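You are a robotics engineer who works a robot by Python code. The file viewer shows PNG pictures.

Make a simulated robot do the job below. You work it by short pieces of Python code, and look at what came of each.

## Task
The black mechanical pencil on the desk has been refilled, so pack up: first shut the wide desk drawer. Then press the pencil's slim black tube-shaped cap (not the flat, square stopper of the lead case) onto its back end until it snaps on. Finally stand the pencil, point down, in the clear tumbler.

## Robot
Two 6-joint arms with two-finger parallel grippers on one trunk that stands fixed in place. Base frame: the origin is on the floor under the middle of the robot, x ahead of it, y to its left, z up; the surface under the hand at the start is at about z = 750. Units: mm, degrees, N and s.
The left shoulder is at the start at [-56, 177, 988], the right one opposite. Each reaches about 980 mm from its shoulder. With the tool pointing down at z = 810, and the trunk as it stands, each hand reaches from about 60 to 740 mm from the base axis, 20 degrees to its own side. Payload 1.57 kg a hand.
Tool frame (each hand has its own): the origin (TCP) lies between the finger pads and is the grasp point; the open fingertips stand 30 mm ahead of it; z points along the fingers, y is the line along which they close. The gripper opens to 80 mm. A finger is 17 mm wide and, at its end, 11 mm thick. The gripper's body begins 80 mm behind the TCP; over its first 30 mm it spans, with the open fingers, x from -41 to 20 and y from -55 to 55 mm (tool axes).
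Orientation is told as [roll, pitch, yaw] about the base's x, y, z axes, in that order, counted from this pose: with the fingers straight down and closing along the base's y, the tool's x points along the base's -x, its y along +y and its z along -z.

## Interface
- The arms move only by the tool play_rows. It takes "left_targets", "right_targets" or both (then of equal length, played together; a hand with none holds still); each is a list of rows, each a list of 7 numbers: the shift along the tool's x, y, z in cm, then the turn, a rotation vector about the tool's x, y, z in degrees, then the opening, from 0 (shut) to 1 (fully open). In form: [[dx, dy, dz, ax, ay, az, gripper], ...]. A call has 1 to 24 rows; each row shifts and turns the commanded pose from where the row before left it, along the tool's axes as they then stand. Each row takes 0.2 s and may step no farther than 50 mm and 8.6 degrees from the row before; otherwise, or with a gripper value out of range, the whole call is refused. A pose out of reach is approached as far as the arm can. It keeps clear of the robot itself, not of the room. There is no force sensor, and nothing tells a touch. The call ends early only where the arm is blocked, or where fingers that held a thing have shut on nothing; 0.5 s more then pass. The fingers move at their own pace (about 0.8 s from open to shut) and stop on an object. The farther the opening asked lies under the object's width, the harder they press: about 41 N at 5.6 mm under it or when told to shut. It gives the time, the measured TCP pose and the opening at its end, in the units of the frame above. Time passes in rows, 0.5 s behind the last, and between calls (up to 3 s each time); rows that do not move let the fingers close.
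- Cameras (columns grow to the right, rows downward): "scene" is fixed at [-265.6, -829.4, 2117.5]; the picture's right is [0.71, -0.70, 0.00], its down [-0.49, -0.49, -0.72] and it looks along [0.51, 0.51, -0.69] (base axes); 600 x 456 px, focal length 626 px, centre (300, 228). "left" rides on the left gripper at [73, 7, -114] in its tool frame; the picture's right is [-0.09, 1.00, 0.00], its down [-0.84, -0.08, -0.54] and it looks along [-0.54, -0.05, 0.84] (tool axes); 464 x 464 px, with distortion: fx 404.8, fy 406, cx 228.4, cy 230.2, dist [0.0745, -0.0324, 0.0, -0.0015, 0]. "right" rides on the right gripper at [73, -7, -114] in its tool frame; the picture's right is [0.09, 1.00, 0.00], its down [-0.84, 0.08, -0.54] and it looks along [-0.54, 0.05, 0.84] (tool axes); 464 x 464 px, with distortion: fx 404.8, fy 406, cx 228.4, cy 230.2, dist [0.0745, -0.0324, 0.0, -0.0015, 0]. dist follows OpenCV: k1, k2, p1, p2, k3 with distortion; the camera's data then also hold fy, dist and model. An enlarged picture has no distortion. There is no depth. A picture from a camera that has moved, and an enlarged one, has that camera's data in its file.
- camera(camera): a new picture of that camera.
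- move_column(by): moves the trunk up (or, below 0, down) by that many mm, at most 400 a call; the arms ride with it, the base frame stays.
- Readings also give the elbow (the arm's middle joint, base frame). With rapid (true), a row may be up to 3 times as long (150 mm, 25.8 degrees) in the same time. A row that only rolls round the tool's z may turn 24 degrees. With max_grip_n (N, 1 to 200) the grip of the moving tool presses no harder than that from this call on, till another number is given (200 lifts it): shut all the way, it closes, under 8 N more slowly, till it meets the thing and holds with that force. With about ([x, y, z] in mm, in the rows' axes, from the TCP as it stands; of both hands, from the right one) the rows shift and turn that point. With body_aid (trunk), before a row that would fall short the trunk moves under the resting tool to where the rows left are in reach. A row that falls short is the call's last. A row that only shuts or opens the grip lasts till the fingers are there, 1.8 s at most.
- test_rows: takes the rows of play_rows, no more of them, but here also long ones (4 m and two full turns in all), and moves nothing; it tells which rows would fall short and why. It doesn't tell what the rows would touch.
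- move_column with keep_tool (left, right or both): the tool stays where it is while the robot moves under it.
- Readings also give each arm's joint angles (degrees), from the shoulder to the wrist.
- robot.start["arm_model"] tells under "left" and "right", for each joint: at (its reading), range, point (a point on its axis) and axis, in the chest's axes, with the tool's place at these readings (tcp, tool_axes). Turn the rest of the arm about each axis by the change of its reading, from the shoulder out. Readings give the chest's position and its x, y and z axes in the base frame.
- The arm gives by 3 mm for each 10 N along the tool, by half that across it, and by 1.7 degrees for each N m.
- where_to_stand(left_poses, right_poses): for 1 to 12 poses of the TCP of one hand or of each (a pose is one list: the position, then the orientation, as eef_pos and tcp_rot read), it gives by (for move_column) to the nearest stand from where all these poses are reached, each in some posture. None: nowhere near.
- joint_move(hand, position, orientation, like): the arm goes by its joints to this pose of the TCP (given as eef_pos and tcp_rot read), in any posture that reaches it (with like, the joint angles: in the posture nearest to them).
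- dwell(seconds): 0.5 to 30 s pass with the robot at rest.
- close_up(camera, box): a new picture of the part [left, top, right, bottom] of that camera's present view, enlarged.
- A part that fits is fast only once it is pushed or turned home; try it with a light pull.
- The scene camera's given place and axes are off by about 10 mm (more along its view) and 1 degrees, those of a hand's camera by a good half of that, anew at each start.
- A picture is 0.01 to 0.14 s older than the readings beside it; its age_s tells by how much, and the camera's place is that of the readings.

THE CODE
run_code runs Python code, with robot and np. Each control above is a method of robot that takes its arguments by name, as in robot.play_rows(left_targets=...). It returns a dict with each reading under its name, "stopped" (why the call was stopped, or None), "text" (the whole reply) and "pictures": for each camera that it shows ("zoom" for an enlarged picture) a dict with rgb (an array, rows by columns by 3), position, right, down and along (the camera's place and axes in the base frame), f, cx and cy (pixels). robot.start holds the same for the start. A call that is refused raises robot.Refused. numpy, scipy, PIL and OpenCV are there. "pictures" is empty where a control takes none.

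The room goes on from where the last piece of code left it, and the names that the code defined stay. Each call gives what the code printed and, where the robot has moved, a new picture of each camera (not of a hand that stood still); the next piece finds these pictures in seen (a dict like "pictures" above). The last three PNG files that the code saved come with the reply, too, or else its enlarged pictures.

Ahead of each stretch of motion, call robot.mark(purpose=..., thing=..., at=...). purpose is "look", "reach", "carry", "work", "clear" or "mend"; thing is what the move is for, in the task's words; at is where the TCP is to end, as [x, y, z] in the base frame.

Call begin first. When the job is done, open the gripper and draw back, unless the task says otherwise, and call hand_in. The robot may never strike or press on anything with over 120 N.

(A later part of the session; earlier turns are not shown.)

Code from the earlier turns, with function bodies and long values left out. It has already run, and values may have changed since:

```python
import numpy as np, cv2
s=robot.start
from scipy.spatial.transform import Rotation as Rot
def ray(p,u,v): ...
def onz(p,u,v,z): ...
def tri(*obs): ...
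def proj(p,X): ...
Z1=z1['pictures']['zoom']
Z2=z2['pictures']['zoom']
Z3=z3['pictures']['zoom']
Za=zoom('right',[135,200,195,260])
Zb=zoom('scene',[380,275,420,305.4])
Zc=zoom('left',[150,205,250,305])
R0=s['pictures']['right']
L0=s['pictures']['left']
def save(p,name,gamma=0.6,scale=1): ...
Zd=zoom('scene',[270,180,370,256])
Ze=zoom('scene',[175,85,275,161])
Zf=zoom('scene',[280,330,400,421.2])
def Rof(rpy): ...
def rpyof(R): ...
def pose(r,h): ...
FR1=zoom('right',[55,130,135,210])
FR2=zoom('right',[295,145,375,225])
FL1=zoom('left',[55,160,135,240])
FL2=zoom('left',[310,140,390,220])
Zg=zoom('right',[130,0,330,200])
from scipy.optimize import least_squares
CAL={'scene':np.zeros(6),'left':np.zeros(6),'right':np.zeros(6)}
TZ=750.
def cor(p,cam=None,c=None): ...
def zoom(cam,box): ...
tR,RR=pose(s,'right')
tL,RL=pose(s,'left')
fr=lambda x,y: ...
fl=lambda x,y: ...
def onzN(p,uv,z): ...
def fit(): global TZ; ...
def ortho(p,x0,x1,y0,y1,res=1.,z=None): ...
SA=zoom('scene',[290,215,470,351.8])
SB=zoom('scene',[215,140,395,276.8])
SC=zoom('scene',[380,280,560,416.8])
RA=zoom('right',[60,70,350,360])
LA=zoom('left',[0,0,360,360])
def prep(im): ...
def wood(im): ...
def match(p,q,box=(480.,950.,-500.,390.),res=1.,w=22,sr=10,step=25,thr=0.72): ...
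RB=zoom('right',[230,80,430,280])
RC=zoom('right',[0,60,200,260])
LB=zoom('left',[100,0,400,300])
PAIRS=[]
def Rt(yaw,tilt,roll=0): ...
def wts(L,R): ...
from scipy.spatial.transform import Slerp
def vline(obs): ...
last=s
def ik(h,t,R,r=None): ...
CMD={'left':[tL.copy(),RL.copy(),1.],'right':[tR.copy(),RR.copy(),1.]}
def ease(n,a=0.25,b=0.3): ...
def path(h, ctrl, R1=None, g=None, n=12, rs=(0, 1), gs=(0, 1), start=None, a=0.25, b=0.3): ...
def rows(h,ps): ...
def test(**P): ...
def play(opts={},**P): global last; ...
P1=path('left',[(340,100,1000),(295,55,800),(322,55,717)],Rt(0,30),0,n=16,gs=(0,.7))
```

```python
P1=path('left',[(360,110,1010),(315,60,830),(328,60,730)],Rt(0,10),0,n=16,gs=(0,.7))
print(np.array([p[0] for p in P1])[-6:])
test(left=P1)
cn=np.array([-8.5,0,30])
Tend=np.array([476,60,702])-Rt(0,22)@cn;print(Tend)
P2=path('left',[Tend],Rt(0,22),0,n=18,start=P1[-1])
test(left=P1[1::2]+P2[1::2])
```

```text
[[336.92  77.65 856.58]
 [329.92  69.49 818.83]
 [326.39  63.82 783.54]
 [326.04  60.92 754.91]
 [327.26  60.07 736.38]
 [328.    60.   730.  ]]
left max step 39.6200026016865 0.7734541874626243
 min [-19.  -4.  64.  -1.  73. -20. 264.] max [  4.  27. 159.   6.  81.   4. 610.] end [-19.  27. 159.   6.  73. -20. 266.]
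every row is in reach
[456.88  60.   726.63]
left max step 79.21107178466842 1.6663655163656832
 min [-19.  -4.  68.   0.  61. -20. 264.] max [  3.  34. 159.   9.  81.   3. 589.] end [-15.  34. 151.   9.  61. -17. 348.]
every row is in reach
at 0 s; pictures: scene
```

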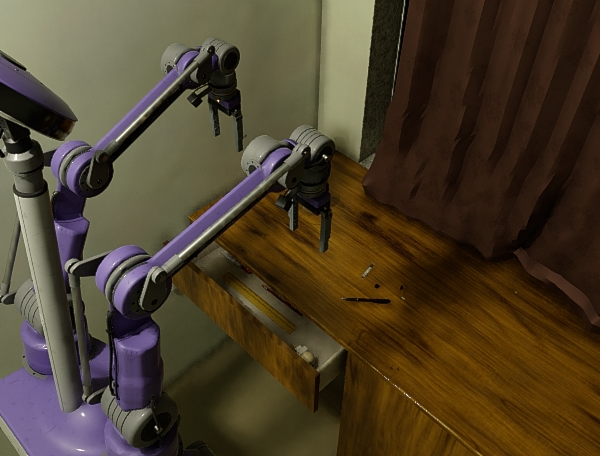

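```python
robot.mark(purpose='reach',thing='wide desk drawer',at=[328,60,730])
r=play(left=P1)
L1=zoom('left',[0,0,464,464]);S1=zoom('scene',[180,230,330,344])
save(L1,'a.png',scale=2);save(S1,'b.png',scale=1.5)
t,R=pose(r,'left');print(1.5*proj(cor(S1),t+R@np.array([8.5,0,30])))
```

```text
t 3.6 stopped None chest [-84.0, 0.5, 992.1]
left [330.3  60.  730.6] [0.2, -10.0, 0.1] gap 0.2 err [2.3 0.  0.6] [0.2  0.   0.13] [-18.6, 26.8, 0.0, 158.9, -6.2, 72.8, 19.7]
right [ 408.8 -180.8 1168.5] [0.0, 0.0, 0.1] gap 80.1 err [0.1 0.1 0.1] [0. 0. 0.] [0.9, 1.4, 0.0, 67.8, 0.1, 81.6, -0.9]
[261.02 523.74]
at 4 s; pictures: scene, left, a.png, b.png
```

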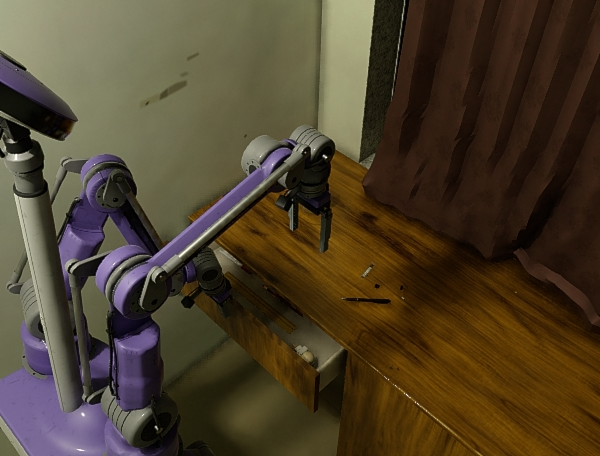

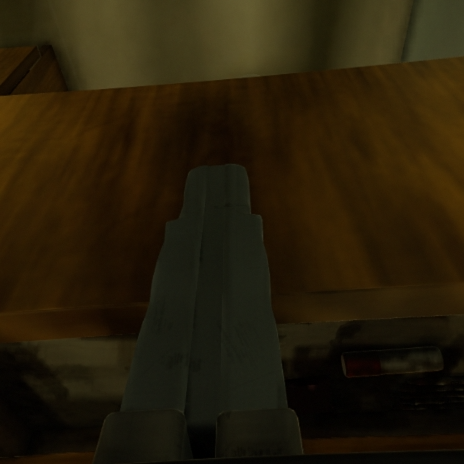

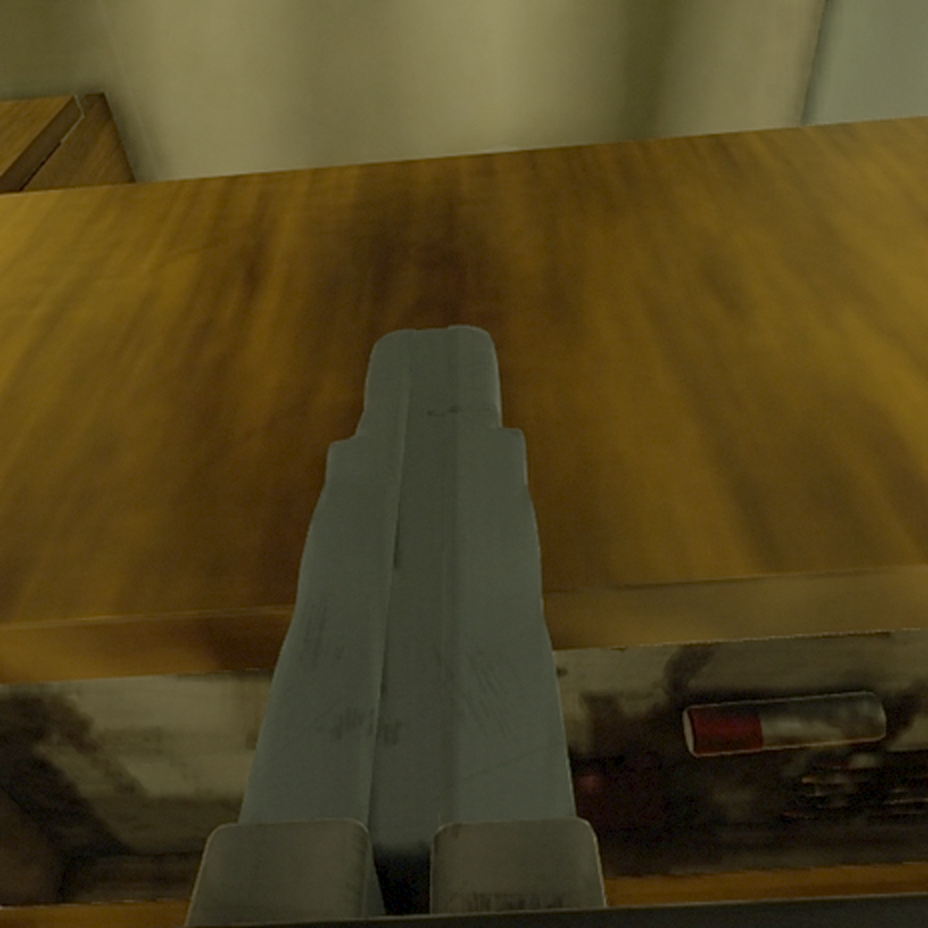

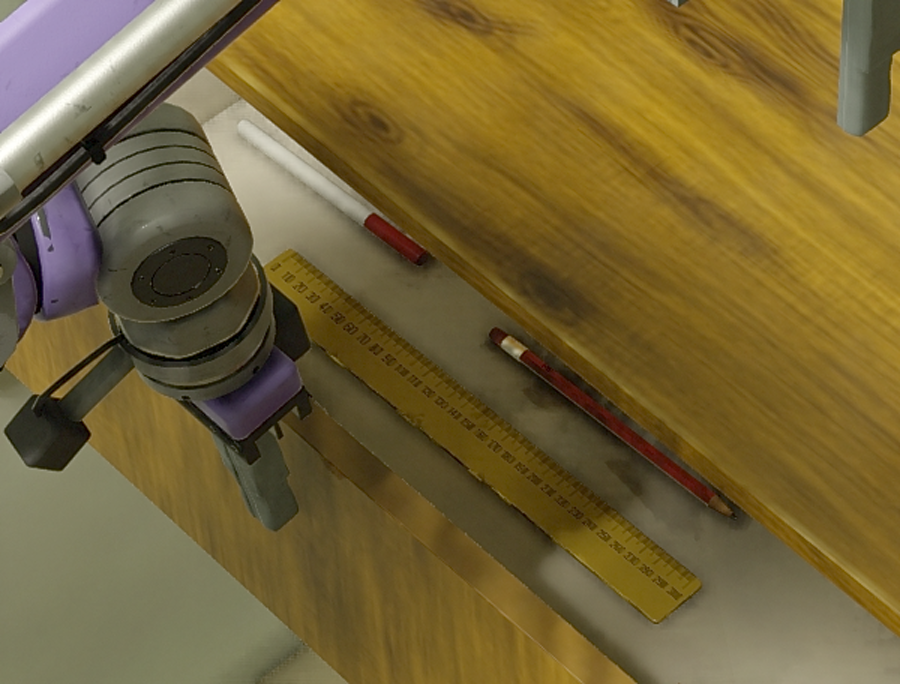

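```python
for z in(725,733,740):print(onz(cor(L1),350,291,z),onz(cor(Zf),265/1.5,357/1.5,z))
robot.mark(purpose='work',thing='wide desk drawer',at=[float(v) for v in Tend.round()])
r=play(left=path('left',[Tend],Rt(0,22),0,n=18))
L2=zoom('left',[0,0,464,464]);S2=zoom('scene',[320,330,380,375.6]);S3=zoom('scene',[230,260,400,389.2])
save(L2,'a.png',scale=2);save(S2,'b.png',scale=1.5);save(S3,'c.png',scale=1.5)
```

```text
[372.09 106.87 725.  ] [ 362.   -263.59  725.  ]
[361.79 103.79 733.  ] [ 358.35 -266.84  733.  ]
[352.78 101.1  740.  ] [ 355.15 -269.67  740.  ]
t 7.4 stopped None chest [-84.4, 0.6, 992.0]
left [455.4  59.9 727. ] [0.1, -21.7, -0.1] gap 0.2 err [-1.48 -0.1   0.37] [ 0.09  0.3  -0.06] [-15.1, 34.6, 0.0, 150.7, -8.7, 61.2, 17.5]
right [ 408.3 -180.8 1168.6] [0.0, 0.0, 0.1] gap 80.1 err [-0.4  0.1  0.2] [0. 0. 0.] [0.9, 1.5, 0.0, 67.8, 0.1, 81.6, -0.9]
at 8 s; pictures: scene, left, a.png, b.png, c.png
```

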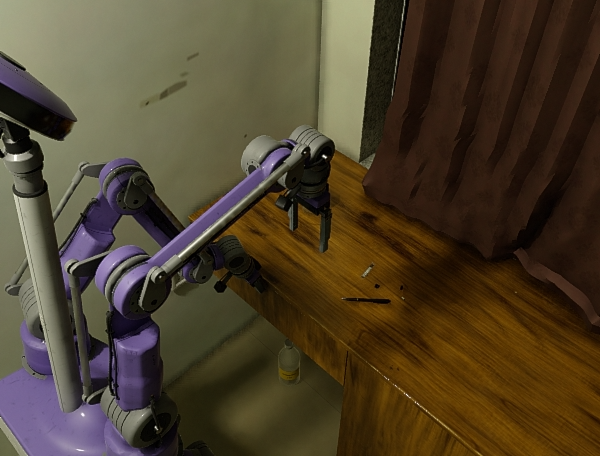

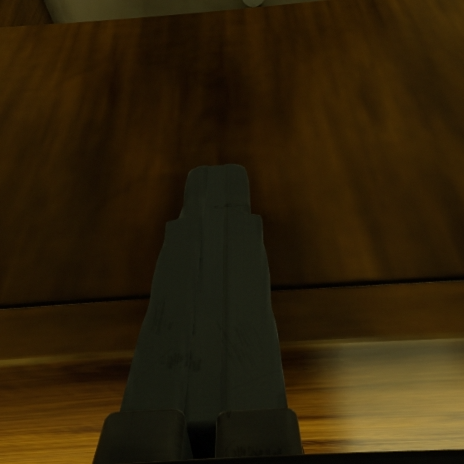

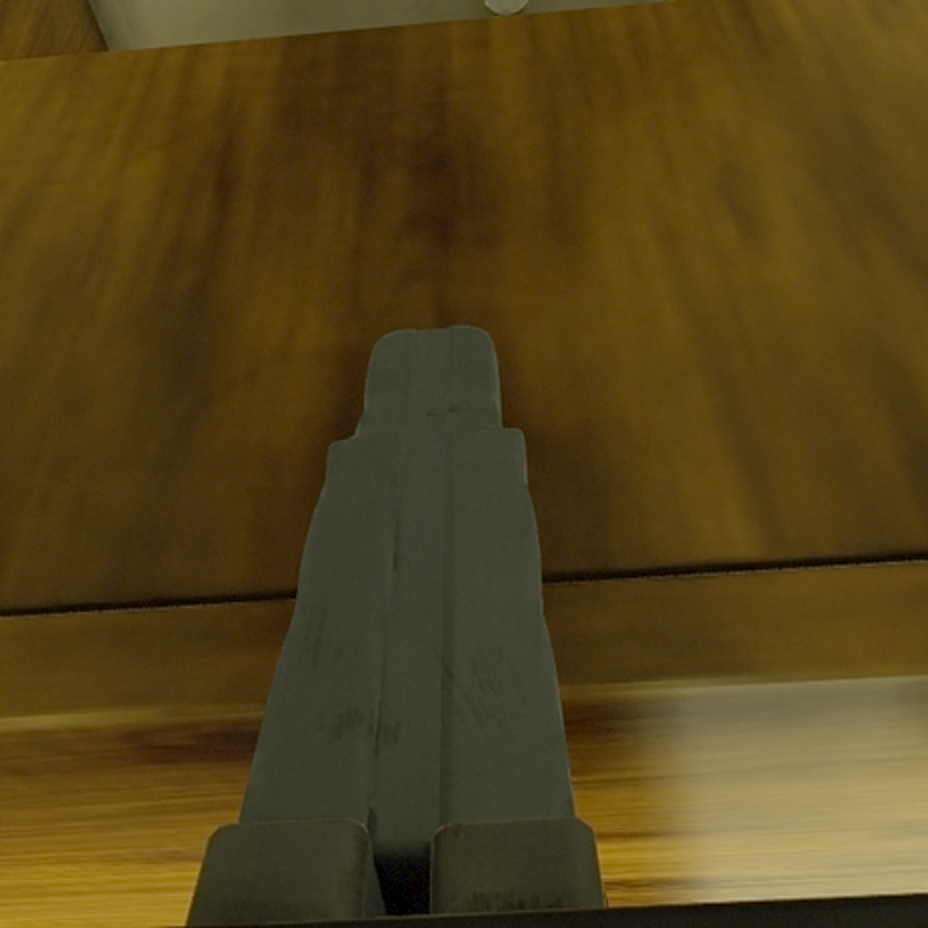

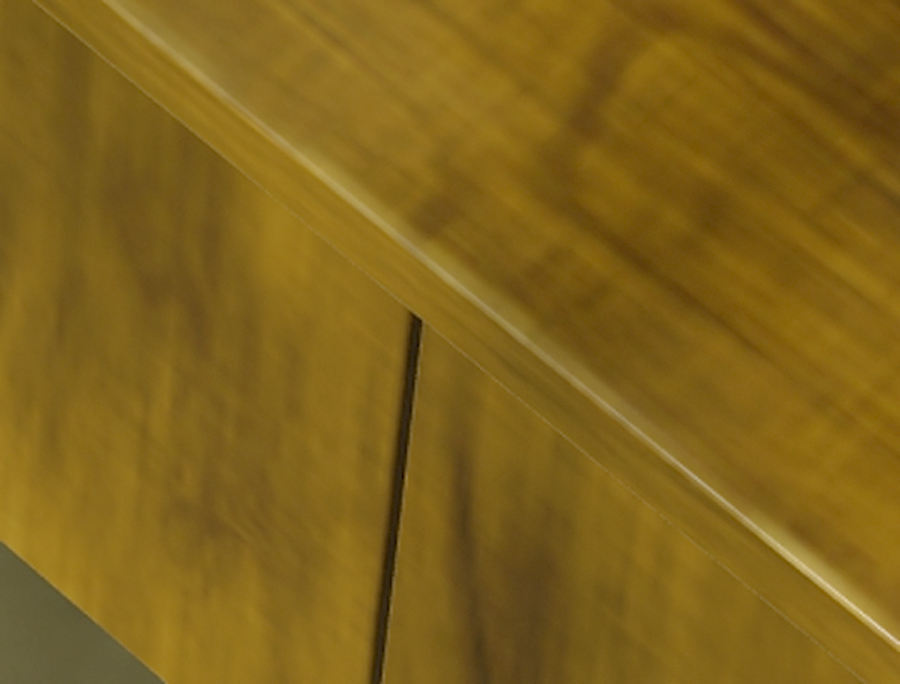

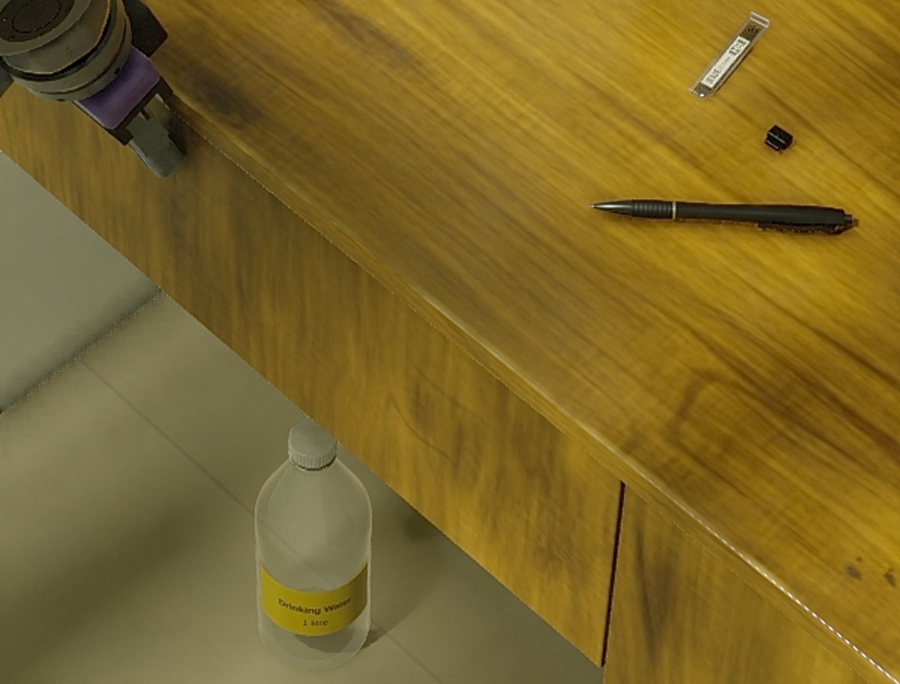

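```python
Ptip=np.array([570.3,-156.8,764.6]);Pback=np.array([661.6,-259.2,764.6]);pu=(Pback-Ptip)/np.linalg.norm(Pback-Ptip)
RP=Rt(-48.3,15)
G=Ptip+104*pu
TG=G-RP@np.array([0,0,25.]);TH=TG-RP@np.array([0,0,45.])
print(TG,ik('left',TG,RP),TH,ik('left',TH,RP))
for a in(12,13,14): print(a,ik('left',G-Rt(-48.3,a)@np.array([0,0,25.]),Rt(-48.3,a)))
PL=path('left',[(415,58,800),(440,10,880),(560,-160,880),TH],RP,0.4,n=18,rs=(.15,.95),gs=(.3,.8))
PR=path('right',[(500,-310,1140)],Rt(0,6),0.4,n=18,a=.2,b=.5)
print(np.array([p[0]+p[1]@cn for p in PL])[:9])
test(left=PL,right=PR)
```

```text
[ 635.21 -229.59  788.75] [-30.  70.  92.  -1.  69.  20. 648.] [ 627.46 -220.9   832.21] [-29.  63.  91.  -1.  69.  20. 640.]
12 [-30.  80.  80.   0.  71.  19. 660.]
13 [-30.  74.  87.  -0.  70.  19. 656.]
14 [-30.  72.  90.  -1.  70.  20. 652.]
[[473.57  59.82 706.42]
 [467.48  58.49 719.53]
 [461.17  53.66 740.27]
 [459.29  42.17 764.91]
 [463.96  23.33 787.25]
 [473.65   0.98 804.42]
 [486.32 -22.98 816.88]
 [500.71 -47.58 825.57]
 [516.16 -72.33 831.23]]
left max step 29.20114365527384 4.233133183655086
 min [-29.  20.  91.  -1.  61. -20. 333.] max [-15.  63. 151.  10.  69.  20. 640.] end [-29.  63.  91.  -1.  69.  20. 640.]
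right max step 11.969773134142967 0.44710685774040326
 min [-16.   1.  68.   0.  76. -16. 553.] max [ -1.  16.  69.   4.  82.  -1. 592.] end [-16.  16.  69.   4.  76. -16. 592.]
every row is in reach
at 8 s; pictures: scene
```

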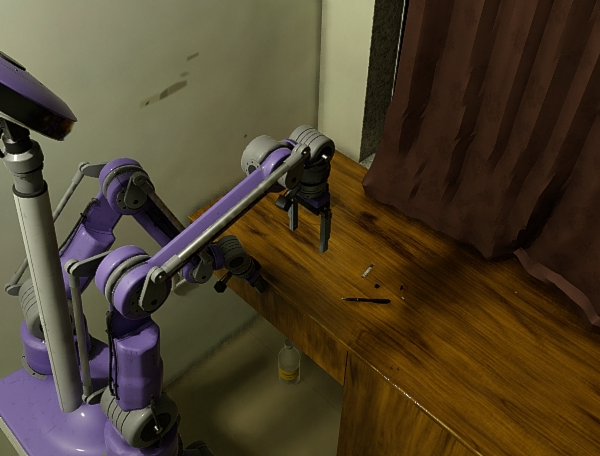

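```python
RP=Rt(-48.3,16)
G=Ptip+98*pu
TG=G-RP@np.array([0,0,25.]);TH=TG-RP@np.array([0,0,42.])
PL=path('left',[(395,60,790),(430,20,890),(560,-160,885),TH],RP,0.4,n=16,rs=(.2,.95),gs=(.3,.8))
PR=path('right',[(500,-310,1140)],Rt(0,6),0.4,n=16,a=.2,b=.5)
print(np.array([p[0]+p[1]@cn for p in PL])[:7])
test(left=PL+[[TG+8*pu,RP,.4]],right=PR+[PR[-1]])
```

```text
[[471.6   59.91 706.78]
 [460.86  58.54 721.73]
 [451.    52.22 746.64]
 [450.36  37.27 775.36]
 [459.2   14.21 798.92]
 [473.5  -11.92 815.88]
 [490.55 -39.32 827.38]]
left max step 44.869012598284456 5.0666895722162595
 min [-29.  19.  93.  -2.  61. -22. 324.] max [-15.  69. 151.  11.  68.  21. 646.] end [-29.  69.  93.  -1.  68.  20. 646.]
right max step 13.465977817262733 0.5029945815016827
 min [-16.   1.  68.   0.  76. -16. 553.] max [ -1.  16.  69.   4.  82.  -1. 592.] end [-16.  16.  69.   4.  76. -16. 592.]
every row is in reach
at 8 s; pictures: scene
```

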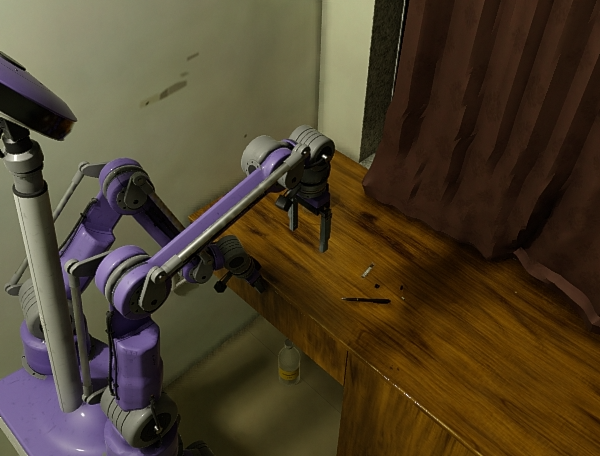

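```python
SP=zoom('scene',[335,275,410,332])
robot.mark(purpose='reach',thing='black mechanical pencil',at=[float(v) for v in TG.round()])
r=play(left=PL,right=PR);r3=r
L3=zoom('left',[0,0,464,464]);L3z=zoom('left',[130,40,290,200]);S4=zoom('scene',[320,245,420,321]);R3=zoom('right',[100,20,400,320])
save(L3,'a.png',scale=2);save(L3z,'b.png',scale=2,gamma=.45);save(S4,'c.png',scale=1.5)
print([2*proj(cor(L3),Ptip+k*pu) for k in(60,98,137)],[2*proj(cor(L3z),Ptip+k*pu) for k in(80,98,137)])
```

```text
t 11.2 stopped None chest [-84.1, 0.5, 992.0]
left [ 624.2 -218.1  829.1] [0.2, -15.9, -47.9] gap 31.7 err [ 0.97 -1.94  0.1 ] [ 0.2  -0.08  0.45] [-29.2, 60.9, 0.0, 93.8, 1.2, 67.6, -19.9]
right [ 501.6 -312.  1139.3] [-0.1, -6.0, 0.1] gap 31.0 err [ 1.6 -2.  -0.7] [-0.1  -0.    0.09] [16.0, 16.4, 0.0, 68.9, 4.0, 76.3, -16.6]
[array([407.76, 120.48]), array([428.4 , 287.79]), array([443.74, 412.19])] [array([466.24, 396.7 ]), array([491.62, 602.5 ]), array([535.4 , 957.45])]
at 11 s; pictures: scene, right, left, a.png, b.png, c.png
```

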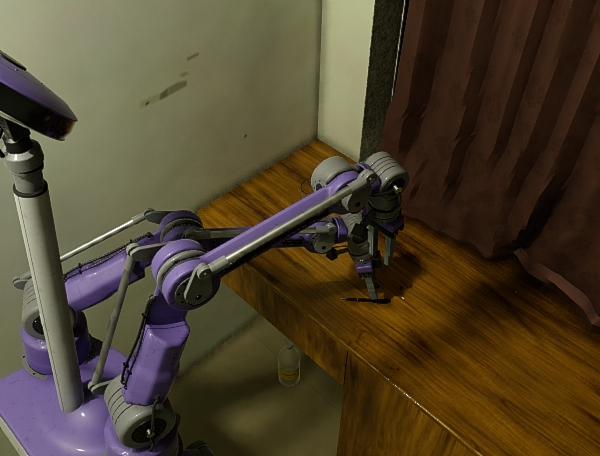

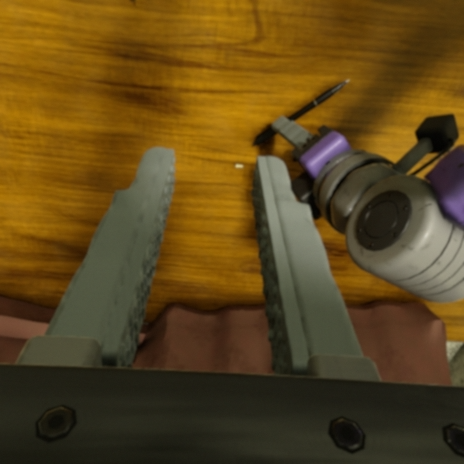

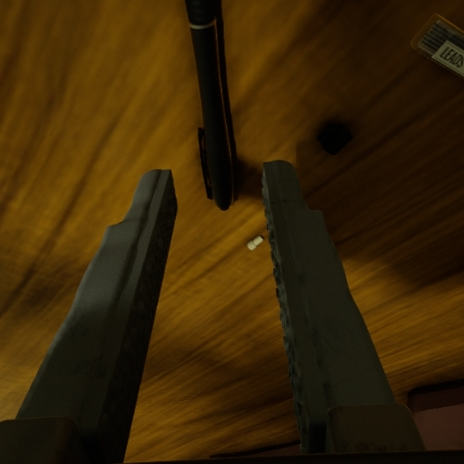

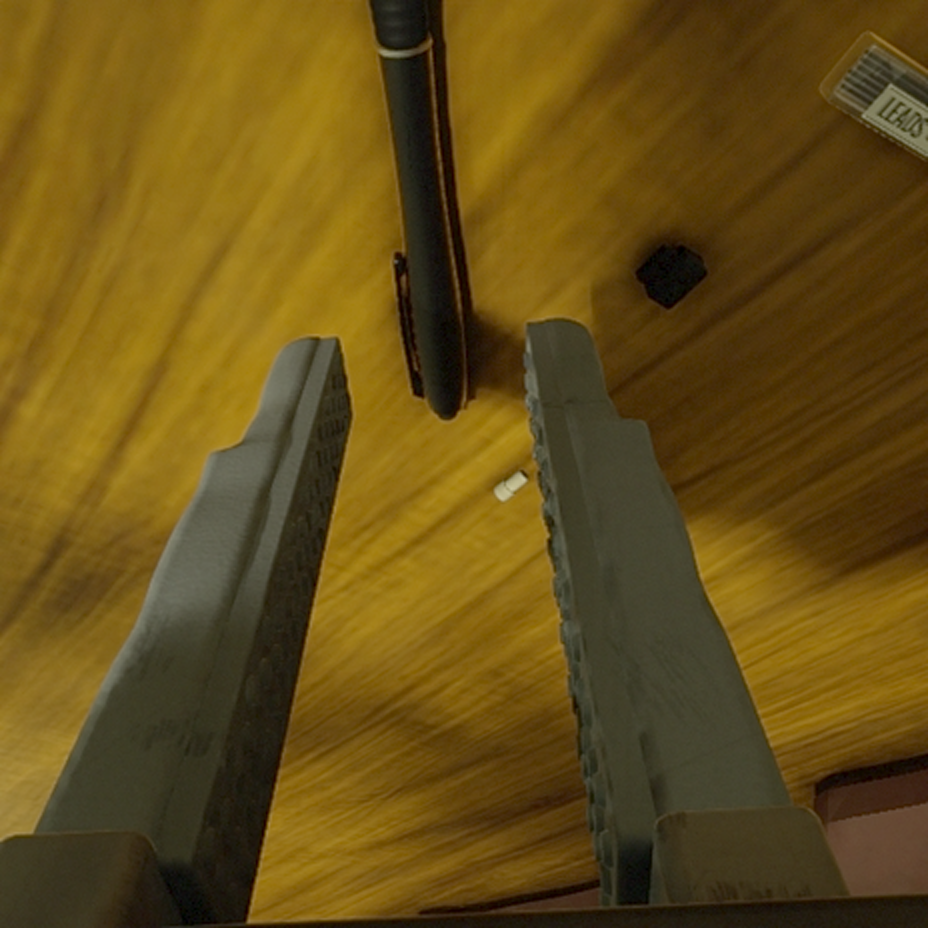

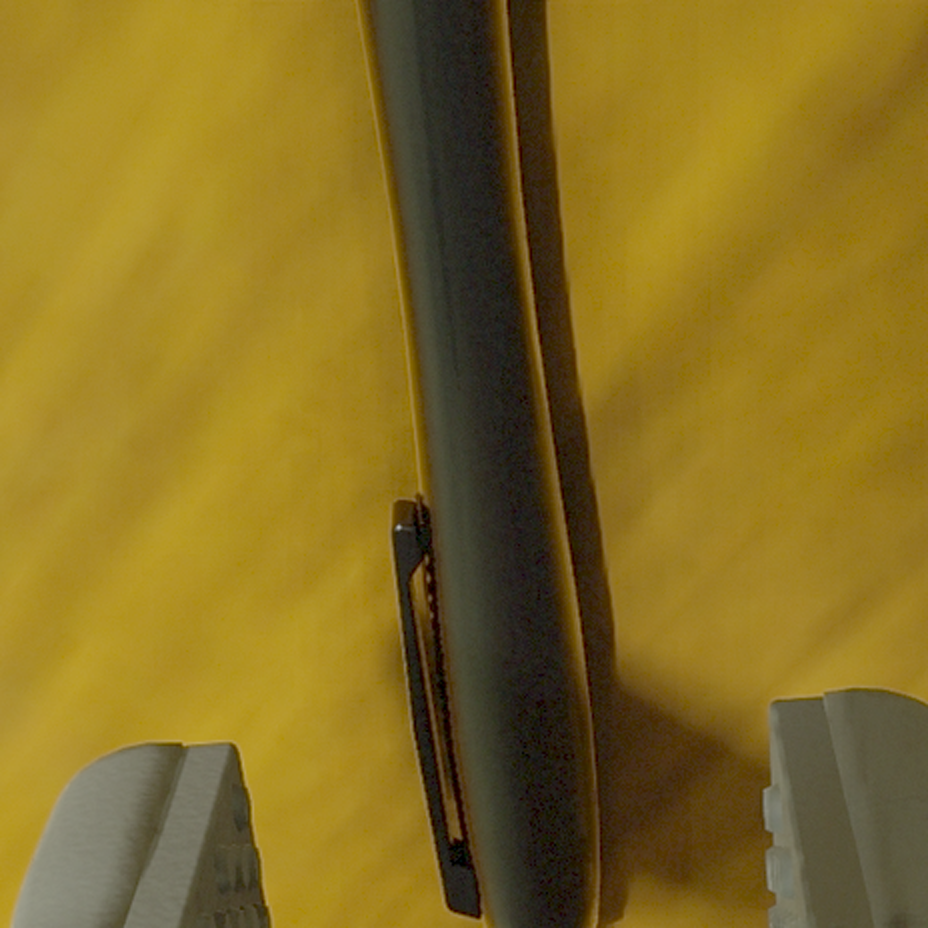

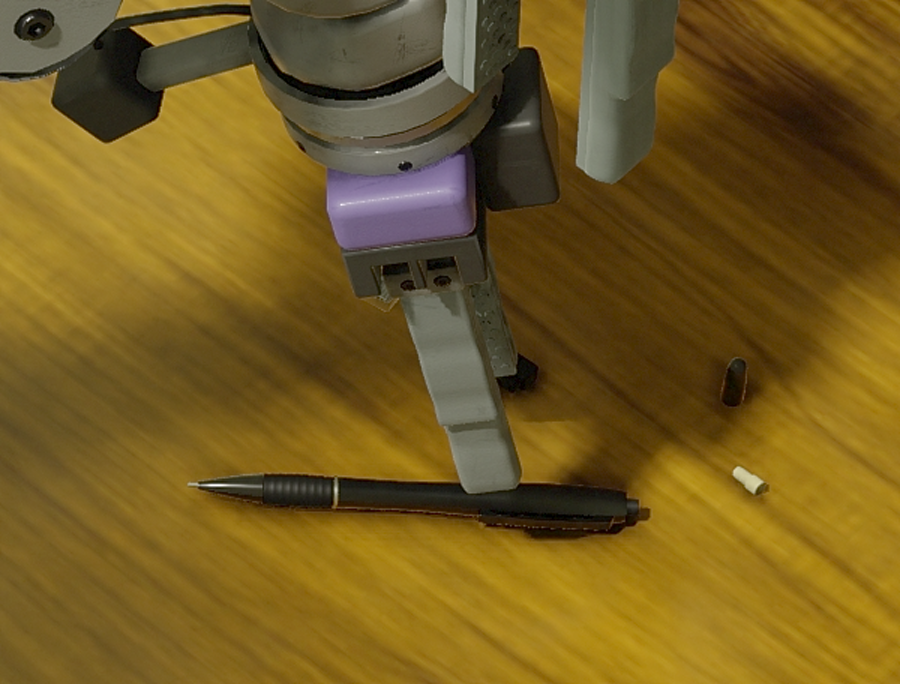

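```python
c=robot.camera(camera='left');print(c['text'])
# nominal camera mount in tool frame
def camM(p):
    M=np.stack([p['right'],p['down'],p['along']],1).astype(float);U,_,Vt=np.linalg.svd(M);return U@Vt
MOUNT={}
for h,p in(('left',L0),('right',R0)):
    t,R=pose(s,h);MOUNT[h]=(R.T@(p['position']-t),R.T@camM(p));print(h,MOUNT[h][0],MOUNT[h][1].round(4).tolist())
def toolof(p):
    m,M=MOUNT[p['cam']];R=camM(p)@M.T;return p['position']-R@m,R
for p in(L1,L2,L3,R3):
    t,R=toolof(p);print(t,rpyof(R))
for p,q in((SA,L3),(SP,L3),(RA,L3),(SA,R3),(SC,R3),(RA,R3)):
    a,b=match(p,q,w=16,step=12 if q is L3 else 25)
    if len(a): PAIRS.append((p,a,q,b,0,0.8))
fit()
print('tip',tri((cor(Z1),385,61),(cor(Z2),96,323)))
print('back',tri((cor(Z1),100,260),(cor(Z2),396,341)))
print('eraser',tri((cor(Z1),66,327),(cor(Z2),469,320),(cor(L3),511/2,486/2)))
print('ring',tri((cor(Z1),284,131),(cor(Z2),194,329)))
print('clip tip',tri((cor(L3z),405/2,505/2),(cor(S4),480/1.5,520/1.5)))
print('clip end',tri((cor(L3z),460/2,910/2),(cor(S4),622/1.5,526/1.5)))
print('cap base centre',tri((cor(Za),220,364),(cor(Zb),320,214)))
```

```text
taken
left [  72.82    5.25 -113.13] [[-0.0896, -0.8365, -0.5405], [0.996, -0.0749, -0.0492], [0.0006, -0.5428, 0.8399]]
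right [  72.91   -7.67 -114.6 ] [[0.0919, -0.8374, -0.5388], [0.9958, 0.0769, 0.0502], [-0.0006, -0.5412, 0.8409]]
[327.89  59.49 733.26] [ 0.16 -9.9  -0.06]
[454.22  61.3  726.81] [ -0.01 -21.65  -0.02]
[ 625.72 -215.97  829.8 ] [  0.28 -16.   -48.21]
[ 499.16 -311.06 1139.53] [-0.04 -5.99  0.1 ]
scene left 42 [ 0.18 -0.42] [0.46 0.57]
scene left 4 [ 1.21 -0.67] [0.07 0.32]
right left 25 [ 0.14 -0.56] [0.58 0.67]
scene right 37 [ 0.14 -1.2 ] [0.17 0.3 ]
scene right 22 [ 0.06 -1.01] [0.07 0.7 ]
right right 22 [ 0.19 -1.25] [0.21 0.28]
{'scene': array([-10.91,  -1.52, -13.31,  -1.54,   0.61,  -0.47]), 'left': array([ 4.17, -0.9 , 10.39, -0.2 ,  0.21, -0.36]), 'right': array([ 6.74,  6.04,  0.6 , -0.13, -0.17,  0.65])} 757.1558945767464 
sd [1.3  1.12 0.73 0.04 0.04 0.02 0.27 0.29 0.42 0.04 0.04 0.03 0.31 0.33
 0.4  0.04 0.04 0.03 0.45] 
rms 0.4603712868570078 kn [ 0.09 -0.09  0.34  0.89 -0.54 -1.02 -0.43 -0.01  0.36 -0.28  0.89  0.88
  0.71 -0.17  0.33  1.16 -0.53  0.36 -0.15  0.23 -1.45 -0.92 -1.02  0.63
 -0.18  0.4  -1.97  0.63]
tip (array([ 571.46, -158.41,  762.62]), [0.13949705016659097, 0.13949705016659514])
back (array([ 662.96, -261.53,  762.62]), [0.3531897483299538, 0.35318974833010763])
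eraser (array([ 698.03, -276.15,  759.79]), [0.2902312642452639, 0.14762643280464768, 0.14994491786536093])
ring (array([ 600.82, -193.02,  764.23]), [0.47347839812648596, 0.4734783981264527])
clip tip (array([ 626.36, -228.96,  760.9 ]), [0.044216734892546954, 0.044216734892083345])
clip end (array([ 654.61, -261.1 ,  761.52]), [0.5174213234864692, 0.5174213234867718])
cap base centre (array([ 721.43, -251.37,  757.28]), [0.21987555439493553, 0.2198755543949172])
at 11 s; pictures: none, as the robot has not moved
```

```python
def fk(h,r):
    j=np.radians(r[h+'_joint angles']);sg=1 if h=='left' else -1
    q1=sg*j[0];A=Rot.from_euler('z',q1).as_matrix()
    w=np.array([30,sg*176.6,0])+A@np.array([100+343.15*np.sin(j[1])+316.85*np.sin(j[3]),0,343.15*np.cos(j[1])+316.85*np.cos(j[3])])
    R=A@Rot.from_euler('XYX',[-sg*j[4],j[5],-sg*j[6]]).as_matrix()@np.array([[0,0,1],[0,1,0],[-1,0,0.]])
    C=np.array(r['chest axes']).T
    return np.array(r['chest position'])+C@(w+220*R[:,2]),C@R
MOUNT['left']=(np.array([73,7,-114.]),MOUNT['left'][1]);MOUNT['right']=(np.array([73,-7,-114.]),MOUNT['right'][1])
TOOL={};OFF={};CUR={}
def addstop(h,k,r,p):
    a=[pose(r,h),toolof(p),fk(h,r)]
    for t,R in a: print('  ',h,k,t,rpyof(R))
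    TOOL[h,k]=(np.mean([x[0] for x in a],0),Rot.from_matrix([x[1] for x in a]).mean().as_matrix());OFF[h,k]=np.zeros(6);CUR[h]=k
addstop('left',0,s,L0);addstop('right',0,s,R0);addstop('left',3,r3,L3);addstop('right',3,r3,R3)
for p in(R0,Z1,Za,FR1,FR2,Zg,RA,RB,RC,L0,Zc,FL1,FL2,LA,LB):p['st']=0
for p in(L3,L3z,R3):p['st']=3
def tool(h,k=None):
    k=CUR[h] if k is None else k
    t,R=TOOL[h,k];o=OFF[h,k];return t+o[:3],Rot.from_rotvec(np.radians(o[3:])).as_matrix()@R
def cor(p,local=False):
    cam=p['cam'];c=CAL[cam];q=dict(p)
    if cam=='scene': pos,M=np.array(p['position']),camM(p)
    else:
        t,R=(np.zeros(3),np.eye(3)) if local else tool(cam,p['st']);pos,M=t+R@MOUNT[cam][0],R@MOUNT[cam][1]
    q['position']=pos+M@c[:3];q['right'],q['down'],q['along']=(M@Rot.from_rotvec(np.radians(c[3:])).as_matrix()).T
    return q
def zoom(cam,box):
    p=robot.close_up(camera=cam,box=list(map(float,box)))['pictures']['zoom'];p['cam']=cam;p['st']=CUR.get(cam);return p
KN=[(FR1,'right',0,(8.5,-40,30),(313,78),5),(FR1,'right',0,(-8.5,-40,30),(330,305),6),(FR2,'right',0,(8.5,40,30),(140,91),5),(FR2,'right',0,(-8.5,40,30),(91,307),6),
(FL1,'left',0,(8.5,-40,30),(293,80),5),(FL1,'left',0,(-8.5,-40,30),(352,306),6),(FL2,'left',0,(8.5,40,30),(116,96),5),(FL2,'left',0,(-8.5,40,30),(104,330),10),
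(Zd,'right',0,(8.5,40,30),(207/1.5,461/1.5),1.5),(Zd,'right',0,(-8.5,40,30),(255/1.5,427/1.5),1.5),(Zd,'right',0,(8.5,-40,30),(445/1.5,637/1.5),1.5),
(Ze,'left',0,(8.5,40,30),(365/1.5,467/1.5),1.5),(Ze,'left',0,(-8.5,40,30),(408/1.5,443/1.5),1.5),(Ze,'left',0,(8.5,-40,30),(548/1.5,592/1.5),1.5),
(L3z,'left',3,(8.5,-16,30),(236/2,742/2),3),(L3z,'left',3,(8.5,16,30),(769/2,701/2),3),
(S4,'left',3,(-8.5,16,30),(519/1.5,375/1.5),1.5),(S4,'right',3,(8.5,16,30),(473/1.5,94/1.5),1.5),(S4,'right',3,(8.5,-16,30),(576/1.5,165/1.5),1.5)]
EXTRA=[]
def fit():
    global TZ
    ks=list(OFF)
    def setx(x):
        global TZ
        CAL['scene'],CAL['left'],CAL['right'],TZ=x[:6],x[6:12],x[12:18],x[18]
        for i,k in enumerate(ks):OFF[k]=x[19+6*i:25+6*i]
    def res(x):
        setx(x);r=[]
        for p,h,k,X,uv,sg in KN:
            t,R=tool(h,k);r.append((proj(cor(p),t+R@np.array(X))-uv)/sg)
        r+=[x[:6]/[10,10,20,1,1,1],x[6:12]/[5,5,8,.6,.6,.6],x[12:18]/[5,5,8,.6,.6,.6],[(TZ-750)/8]]
        r+=[OFF[k]/[.6,.6,.6,.08,.08,.08] for k in ks]
        for p,a,q,b,h,sg in PAIRS: r.append(((onzN(cor(p),a,TZ+h)-onzN(cor(q),b,TZ+h))[:,:2]/sg).ravel())
        for f in EXTRA:r.append(f())
        return np.concatenate(r)
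    o=least_squares(res,np.concatenate([CAL['scene'],CAL['left'],CAL['right'],[TZ]]+[OFF[k] for k in ks]),loss='soft_l1',f_scale=2,max_nfev=12)
    setx(o.x);sd=np.sqrt(np.diag(np.linalg.inv(o.jac.T@o.jac)))
    print(CAL,TZ,OFF,'\nsd',sd[:19],'\nrms',np.sqrt(np.mean(o.fun**2)),'kn',o.fun[:2*len(KN)])
fit()
Ptip=tri((cor(Z1),385,61),(cor(Z2),96,323))[0];Pback=tri((cor(Z1),100,260),(cor(Z2),396,341))[0];pu=(Pback-Ptip)/np.linalg.norm(Pback-Ptip)
print(Ptip,Pback,np.linalg.norm(Pback-Ptip),np.degrees(np.arctan2(pu[1],pu[0])))
pn=np.cross([0,0,1],pu)
def pc(X):return np.array([(X-Ptip)@pu,(X-Ptip)@pn,X[2]-TZ])
print('clip tip',pc(tri((cor(L3z),405/2,505/2),(cor(S4),480/1.5,520/1.5))[0]))
print('clip end',pc(tri((cor(L3z),460/2,910/2),(cor(S4),622/1.5,526/1.5))[0]))
for v,a,b in((10,357,508),(200,388,524),(400,412,550),(480,419,563),(600,437,580),(800,463,598),(900,478,600)):
    print(pc(onz(cor(L3z),a/2,v/2,TZ+5.7)),pc(onz(cor(L3z),b/2,v/2,TZ+5.7)))
for u,v in((393,510),(398,600),(420,750),(447,905)):print('clip outer',pc(onz(cor(L3z),u/2,v/2,TZ+5)))
print(tool('left')[0],rpyof(tool('left')[1]),CMD['left'][0])
```

```text
left 0 [ 509.   210.7 1160.1] [ 0.  -0.1 -0.2]
   left 0 [ 509.17  208.94 1159.23] [-0.  -0.1 -0.2]
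   left 0 [ 510.6   210.16 1159.64] [-0.04 -0.07 -0.06]
   right 0 [ 408.7 -180.9 1168.4] [0.  0.  0.1]
   right 0 [ 408.79 -181.57 1169.  ] [-0.   0.   0.1]
   right 0 [ 411.09 -182.64 1167.03] [-0.03 -0.05 -0.02]
   left 3 [ 624.2 -218.1  829.1] [  0.2 -15.9 -47.9]
   left 3 [ 624.69 -217.45  829.  ] [  0.28 -16.   -48.21]
   left 3 [ 625.96 -216.82  829.71] [  0.13 -15.95 -48.01]
   right 3 [ 501.6 -312.  1139.3] [-0.1 -6.   0.1]
   right 3 [ 499.19 -311.73 1140.14] [-0.04 -5.99  0.1 ]
   right 3 [ 501.   -311.88 1138.63] [-0.02 -5.91  0.12]
{'scene': array([-4.6 ,  1.47, -7.84, -1.45,  0.4 , -0.5 ]), 'left': array([ 2.66, -0.62, 10.1 , -0.06,  0.27, -0.33]), 'right': array([ 5.3 ,  6.44, -0.02, -0.08,  0.1 ,  0.55])} 758.1143413144837 {('left', 0): array([ 0.17, -0.41, -0.16, -0.04,  0.01,  0.03]), ('right', 0): array([ 0.06, -0.44, -0.33, -0.01,  0.01, -0.02]), ('left', 3): array([ 0.34,  0.7 ,  0.46,  0.02, -0.04, -0.01]), ('right', 3): array([-0.61,  0.19,  0.01,  0.02, -0.  ,  0.01])} 
sd [2.19 1.36 2.26 0.05 0.08 0.06 0.32 0.28 0.47 0.07 0.09 0.09 0.36 0.34
 0.55 0.08 0.1  0.09 0.73] 
rms 0.42916623029158535 kn [ 0.36 -0.12  0.42  1.24 -0.92 -0.96 -0.77  0.45  0.44 -0.25  0.98  1.08
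 -1.25 -0.03 -0.77  1.09 -0.15  0.14  0.53 -0.02 -1.35 -1.25 -0.34  0.16
  0.85 -0.15 -1.56  0.03  1.37 -0.44 -1.75 -0.17 -1.35 -0.22  0.18 -0.18
 -0.46 -0.27]
[ 570.86 -158.31  763.86] [ 662.23 -260.74  763.63] 137.26117648507707 -48.26507299378699
clip tip [88.78 -5.9   4.04]
clip end [131.39  -6.09   4.58]
[51.09 -4.07  5.7 ] [51.91  5.33  5.7 ]
[63.75 -3.81  5.7 ] [64.55  5.21  5.7 ]
[78.9 -4.1  5.7] [79.81  5.71  5.7 ]
[85.59 -4.42  5.7 ] [86.57  6.12  5.7 ]
[96.45 -4.37  5.7 ] [97.49  6.6   5.7 ]
[116.98  -4.6    5.7 ] [118.09   6.64   5.7 ]
[128.64  -4.55   5.7 ] [129.71   6.05   5.7 ]
clip outer [88.48 -6.74  5.  ]
clip outer [96.68 -7.44  5.  ]
clip outer [111.83  -7.59   5.  ]
clip outer [129.64  -7.39   5.  ]
[ 625.3  -216.75  829.72] [  0.25 -15.96 -48.07] [ 623.23 -216.16  829.  ]
at 11 s; pictures: none, as the robot has not moved
```

```python
t,R=tool('left')
G=Ptip+106*pu-0.45*pn;G[2]=TZ+0.4+8.5*np.sin(np.radians(16))
G=G+0.8*pu
TG=G-R@np.array([0,0,30.]);d=TG-t;print(TG,d)
robot.mark(purpose='reach',thing='black mechanical pencil',at=[float(v) for v in TG.round()])
r=play(left=path('left',[CMD['left'][0]+d],g=0.33,n=6,a=.3,b=.6));r4=r
L4=zoom('left',[0,0,464,464]);addstop('left',4,r,L4);L4['st']=4
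L4z=zoom('left',[140,90,300,250]);S5=zoom('scene',[350,275,410,320.6])
save(L4z,'a.png',scale=2,gamma=.45);save(S5,'b.png',scale=1.5,gamma=.45)
```

```text
[ 636.01 -232.26  789.7 ] [ 10.71 -15.51 -40.03]
t 12.8 stopped None chest [-84.3, 0.9, 992.1]
left [ 635.5 -232.3  791. ] [0.1, -15.8, -47.9] gap 25.9 err [ 1.55 -0.63  2.02] [0.21 0.06 0.43] [-29.6, 69.5, 0.0, 92.0, 1.0, 67.7, -19.4]
right [ 499.5 -312.5 1140.3] [-0.1, -6.0, 0.1] gap 31.0 err [-0.5 -2.5  0.3] [-0.1  -0.    0.09] [16.0, 16.4, 0.0, 68.9, 4.0, 76.2, -16.5]
   left 4 [ 635.5 -232.3  791. ] [  0.1 -15.8 -47.9]
   left 4 [ 634.48 -232.19  790.47] [  0.13 -15.74 -48.16]
   left 4 [ 636.73 -231.43  791.19] [  0.1  -15.87 -47.95]
at 13 s; pictures: scene, left, a.png, b.png
```

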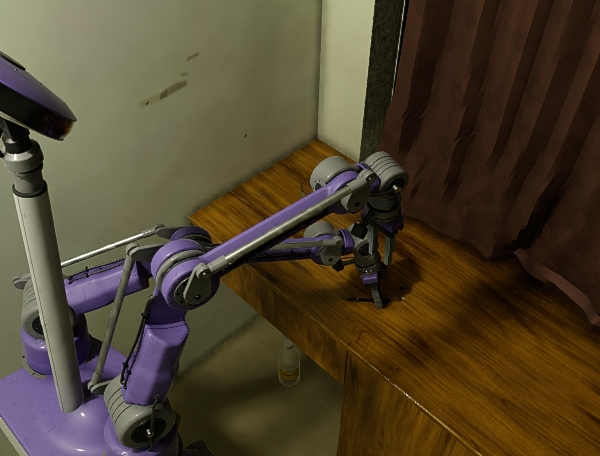

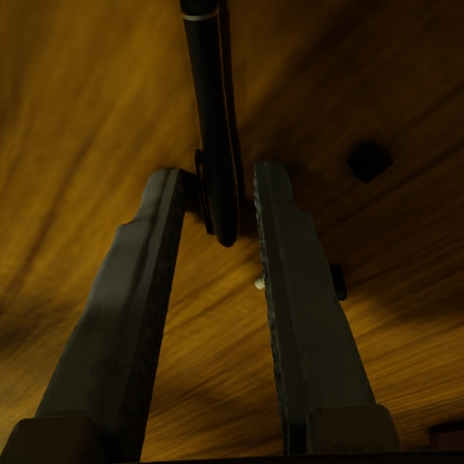

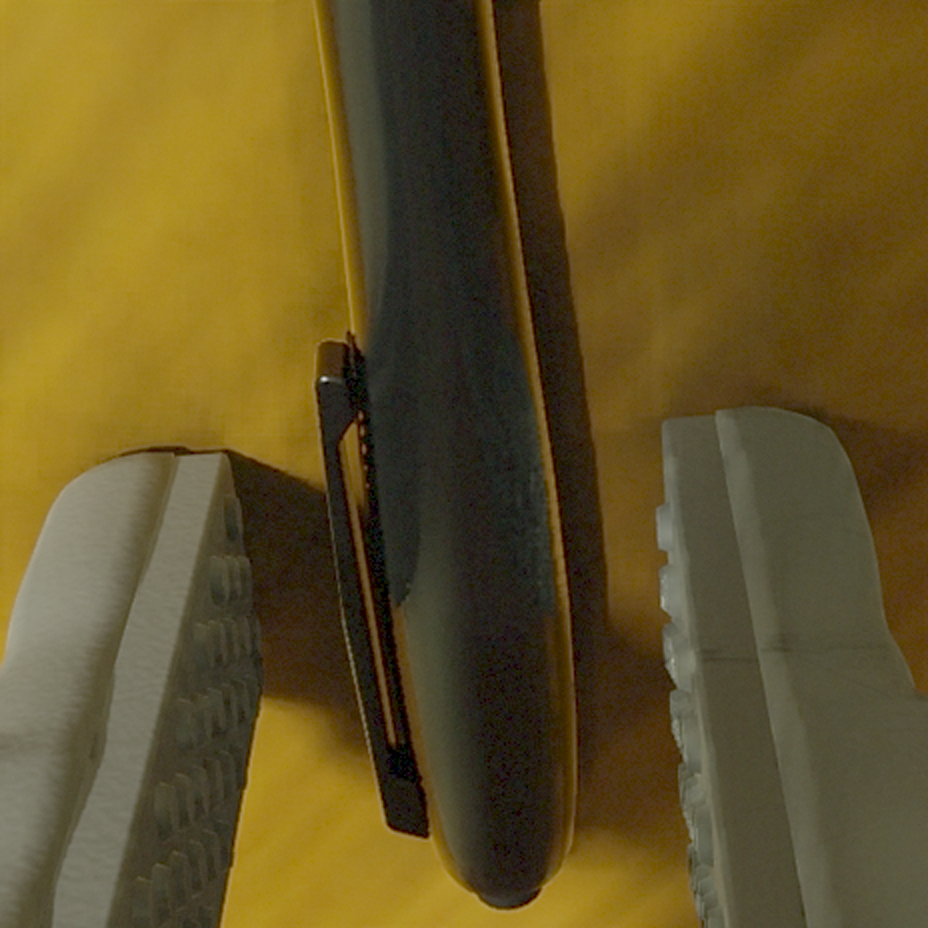

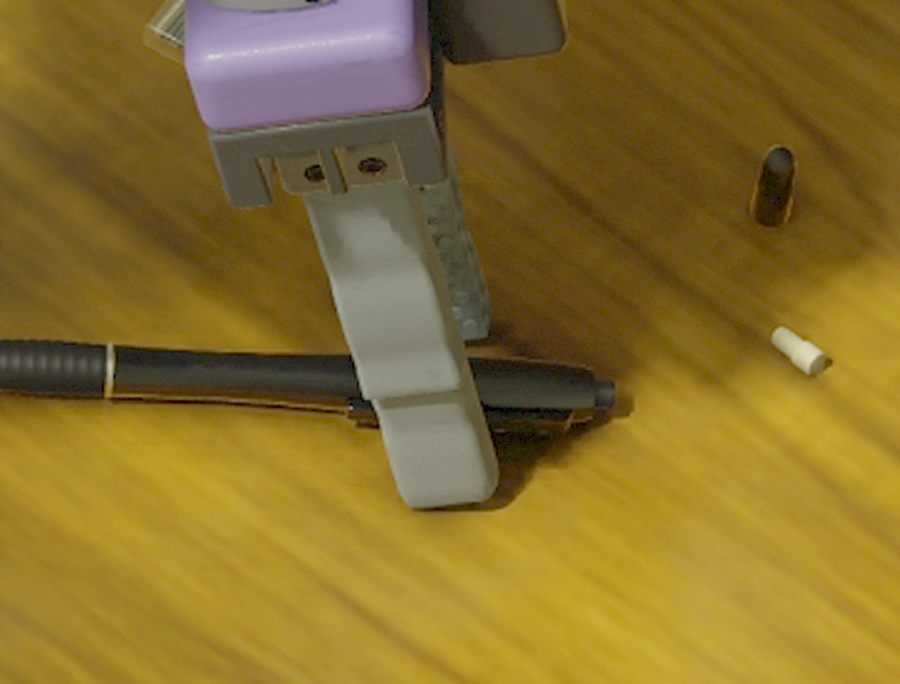

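```python
t0,Rc,_=CMD['left'];up=t0+np.array([0,0,0.9])
r=play({'max_grip_n':30},left=[[up,Rc,0.28],[up,Rc,0.0]]);r5=r
L5=zoom('left',[0,0,464,464]);addstop('left',5,r,L5);L5['st']=5
L5z=zoom('left',[140,90,300,250]);S6=zoom('scene',[335,275,410,332])
save(L5z,'a.png',scale=2,gamma=.45);save(S6,'b.png',scale=1.5,gamma=.45)
```

```text
t 13.9 stopped None chest [-84.2, 0.5, 992.0]
left [ 634.9 -232.9  790.4] [0.1, -15.8, -48.0] gap 12.7 err [ 0.95 -1.23  0.52] [0.21 0.06 0.33] [-29.7, 69.5, 0.0, 92.1, 1.0, 67.7, -19.4]
right [ 499.6 -312.8 1140.3] [-0.1, -6.0, 0.1] gap 31.0 err [-0.4 -2.8  0.3] [-0.1  -0.    0.09] [16.0, 16.3, 0.0, 68.8, 4.0, 76.2, -16.5]
   left 5 [ 634.9 -232.9  790.4] [  0.1 -15.8 -48. ]
   left 5 [ 634.08 -232.22  790.67] [  0.11 -15.8  -48.11]
   left 5 [ 636.02 -233.02  790.49] [  0.11 -15.86 -48.05]
at 14 s; pictures: scene, left, a.png, b.png
```

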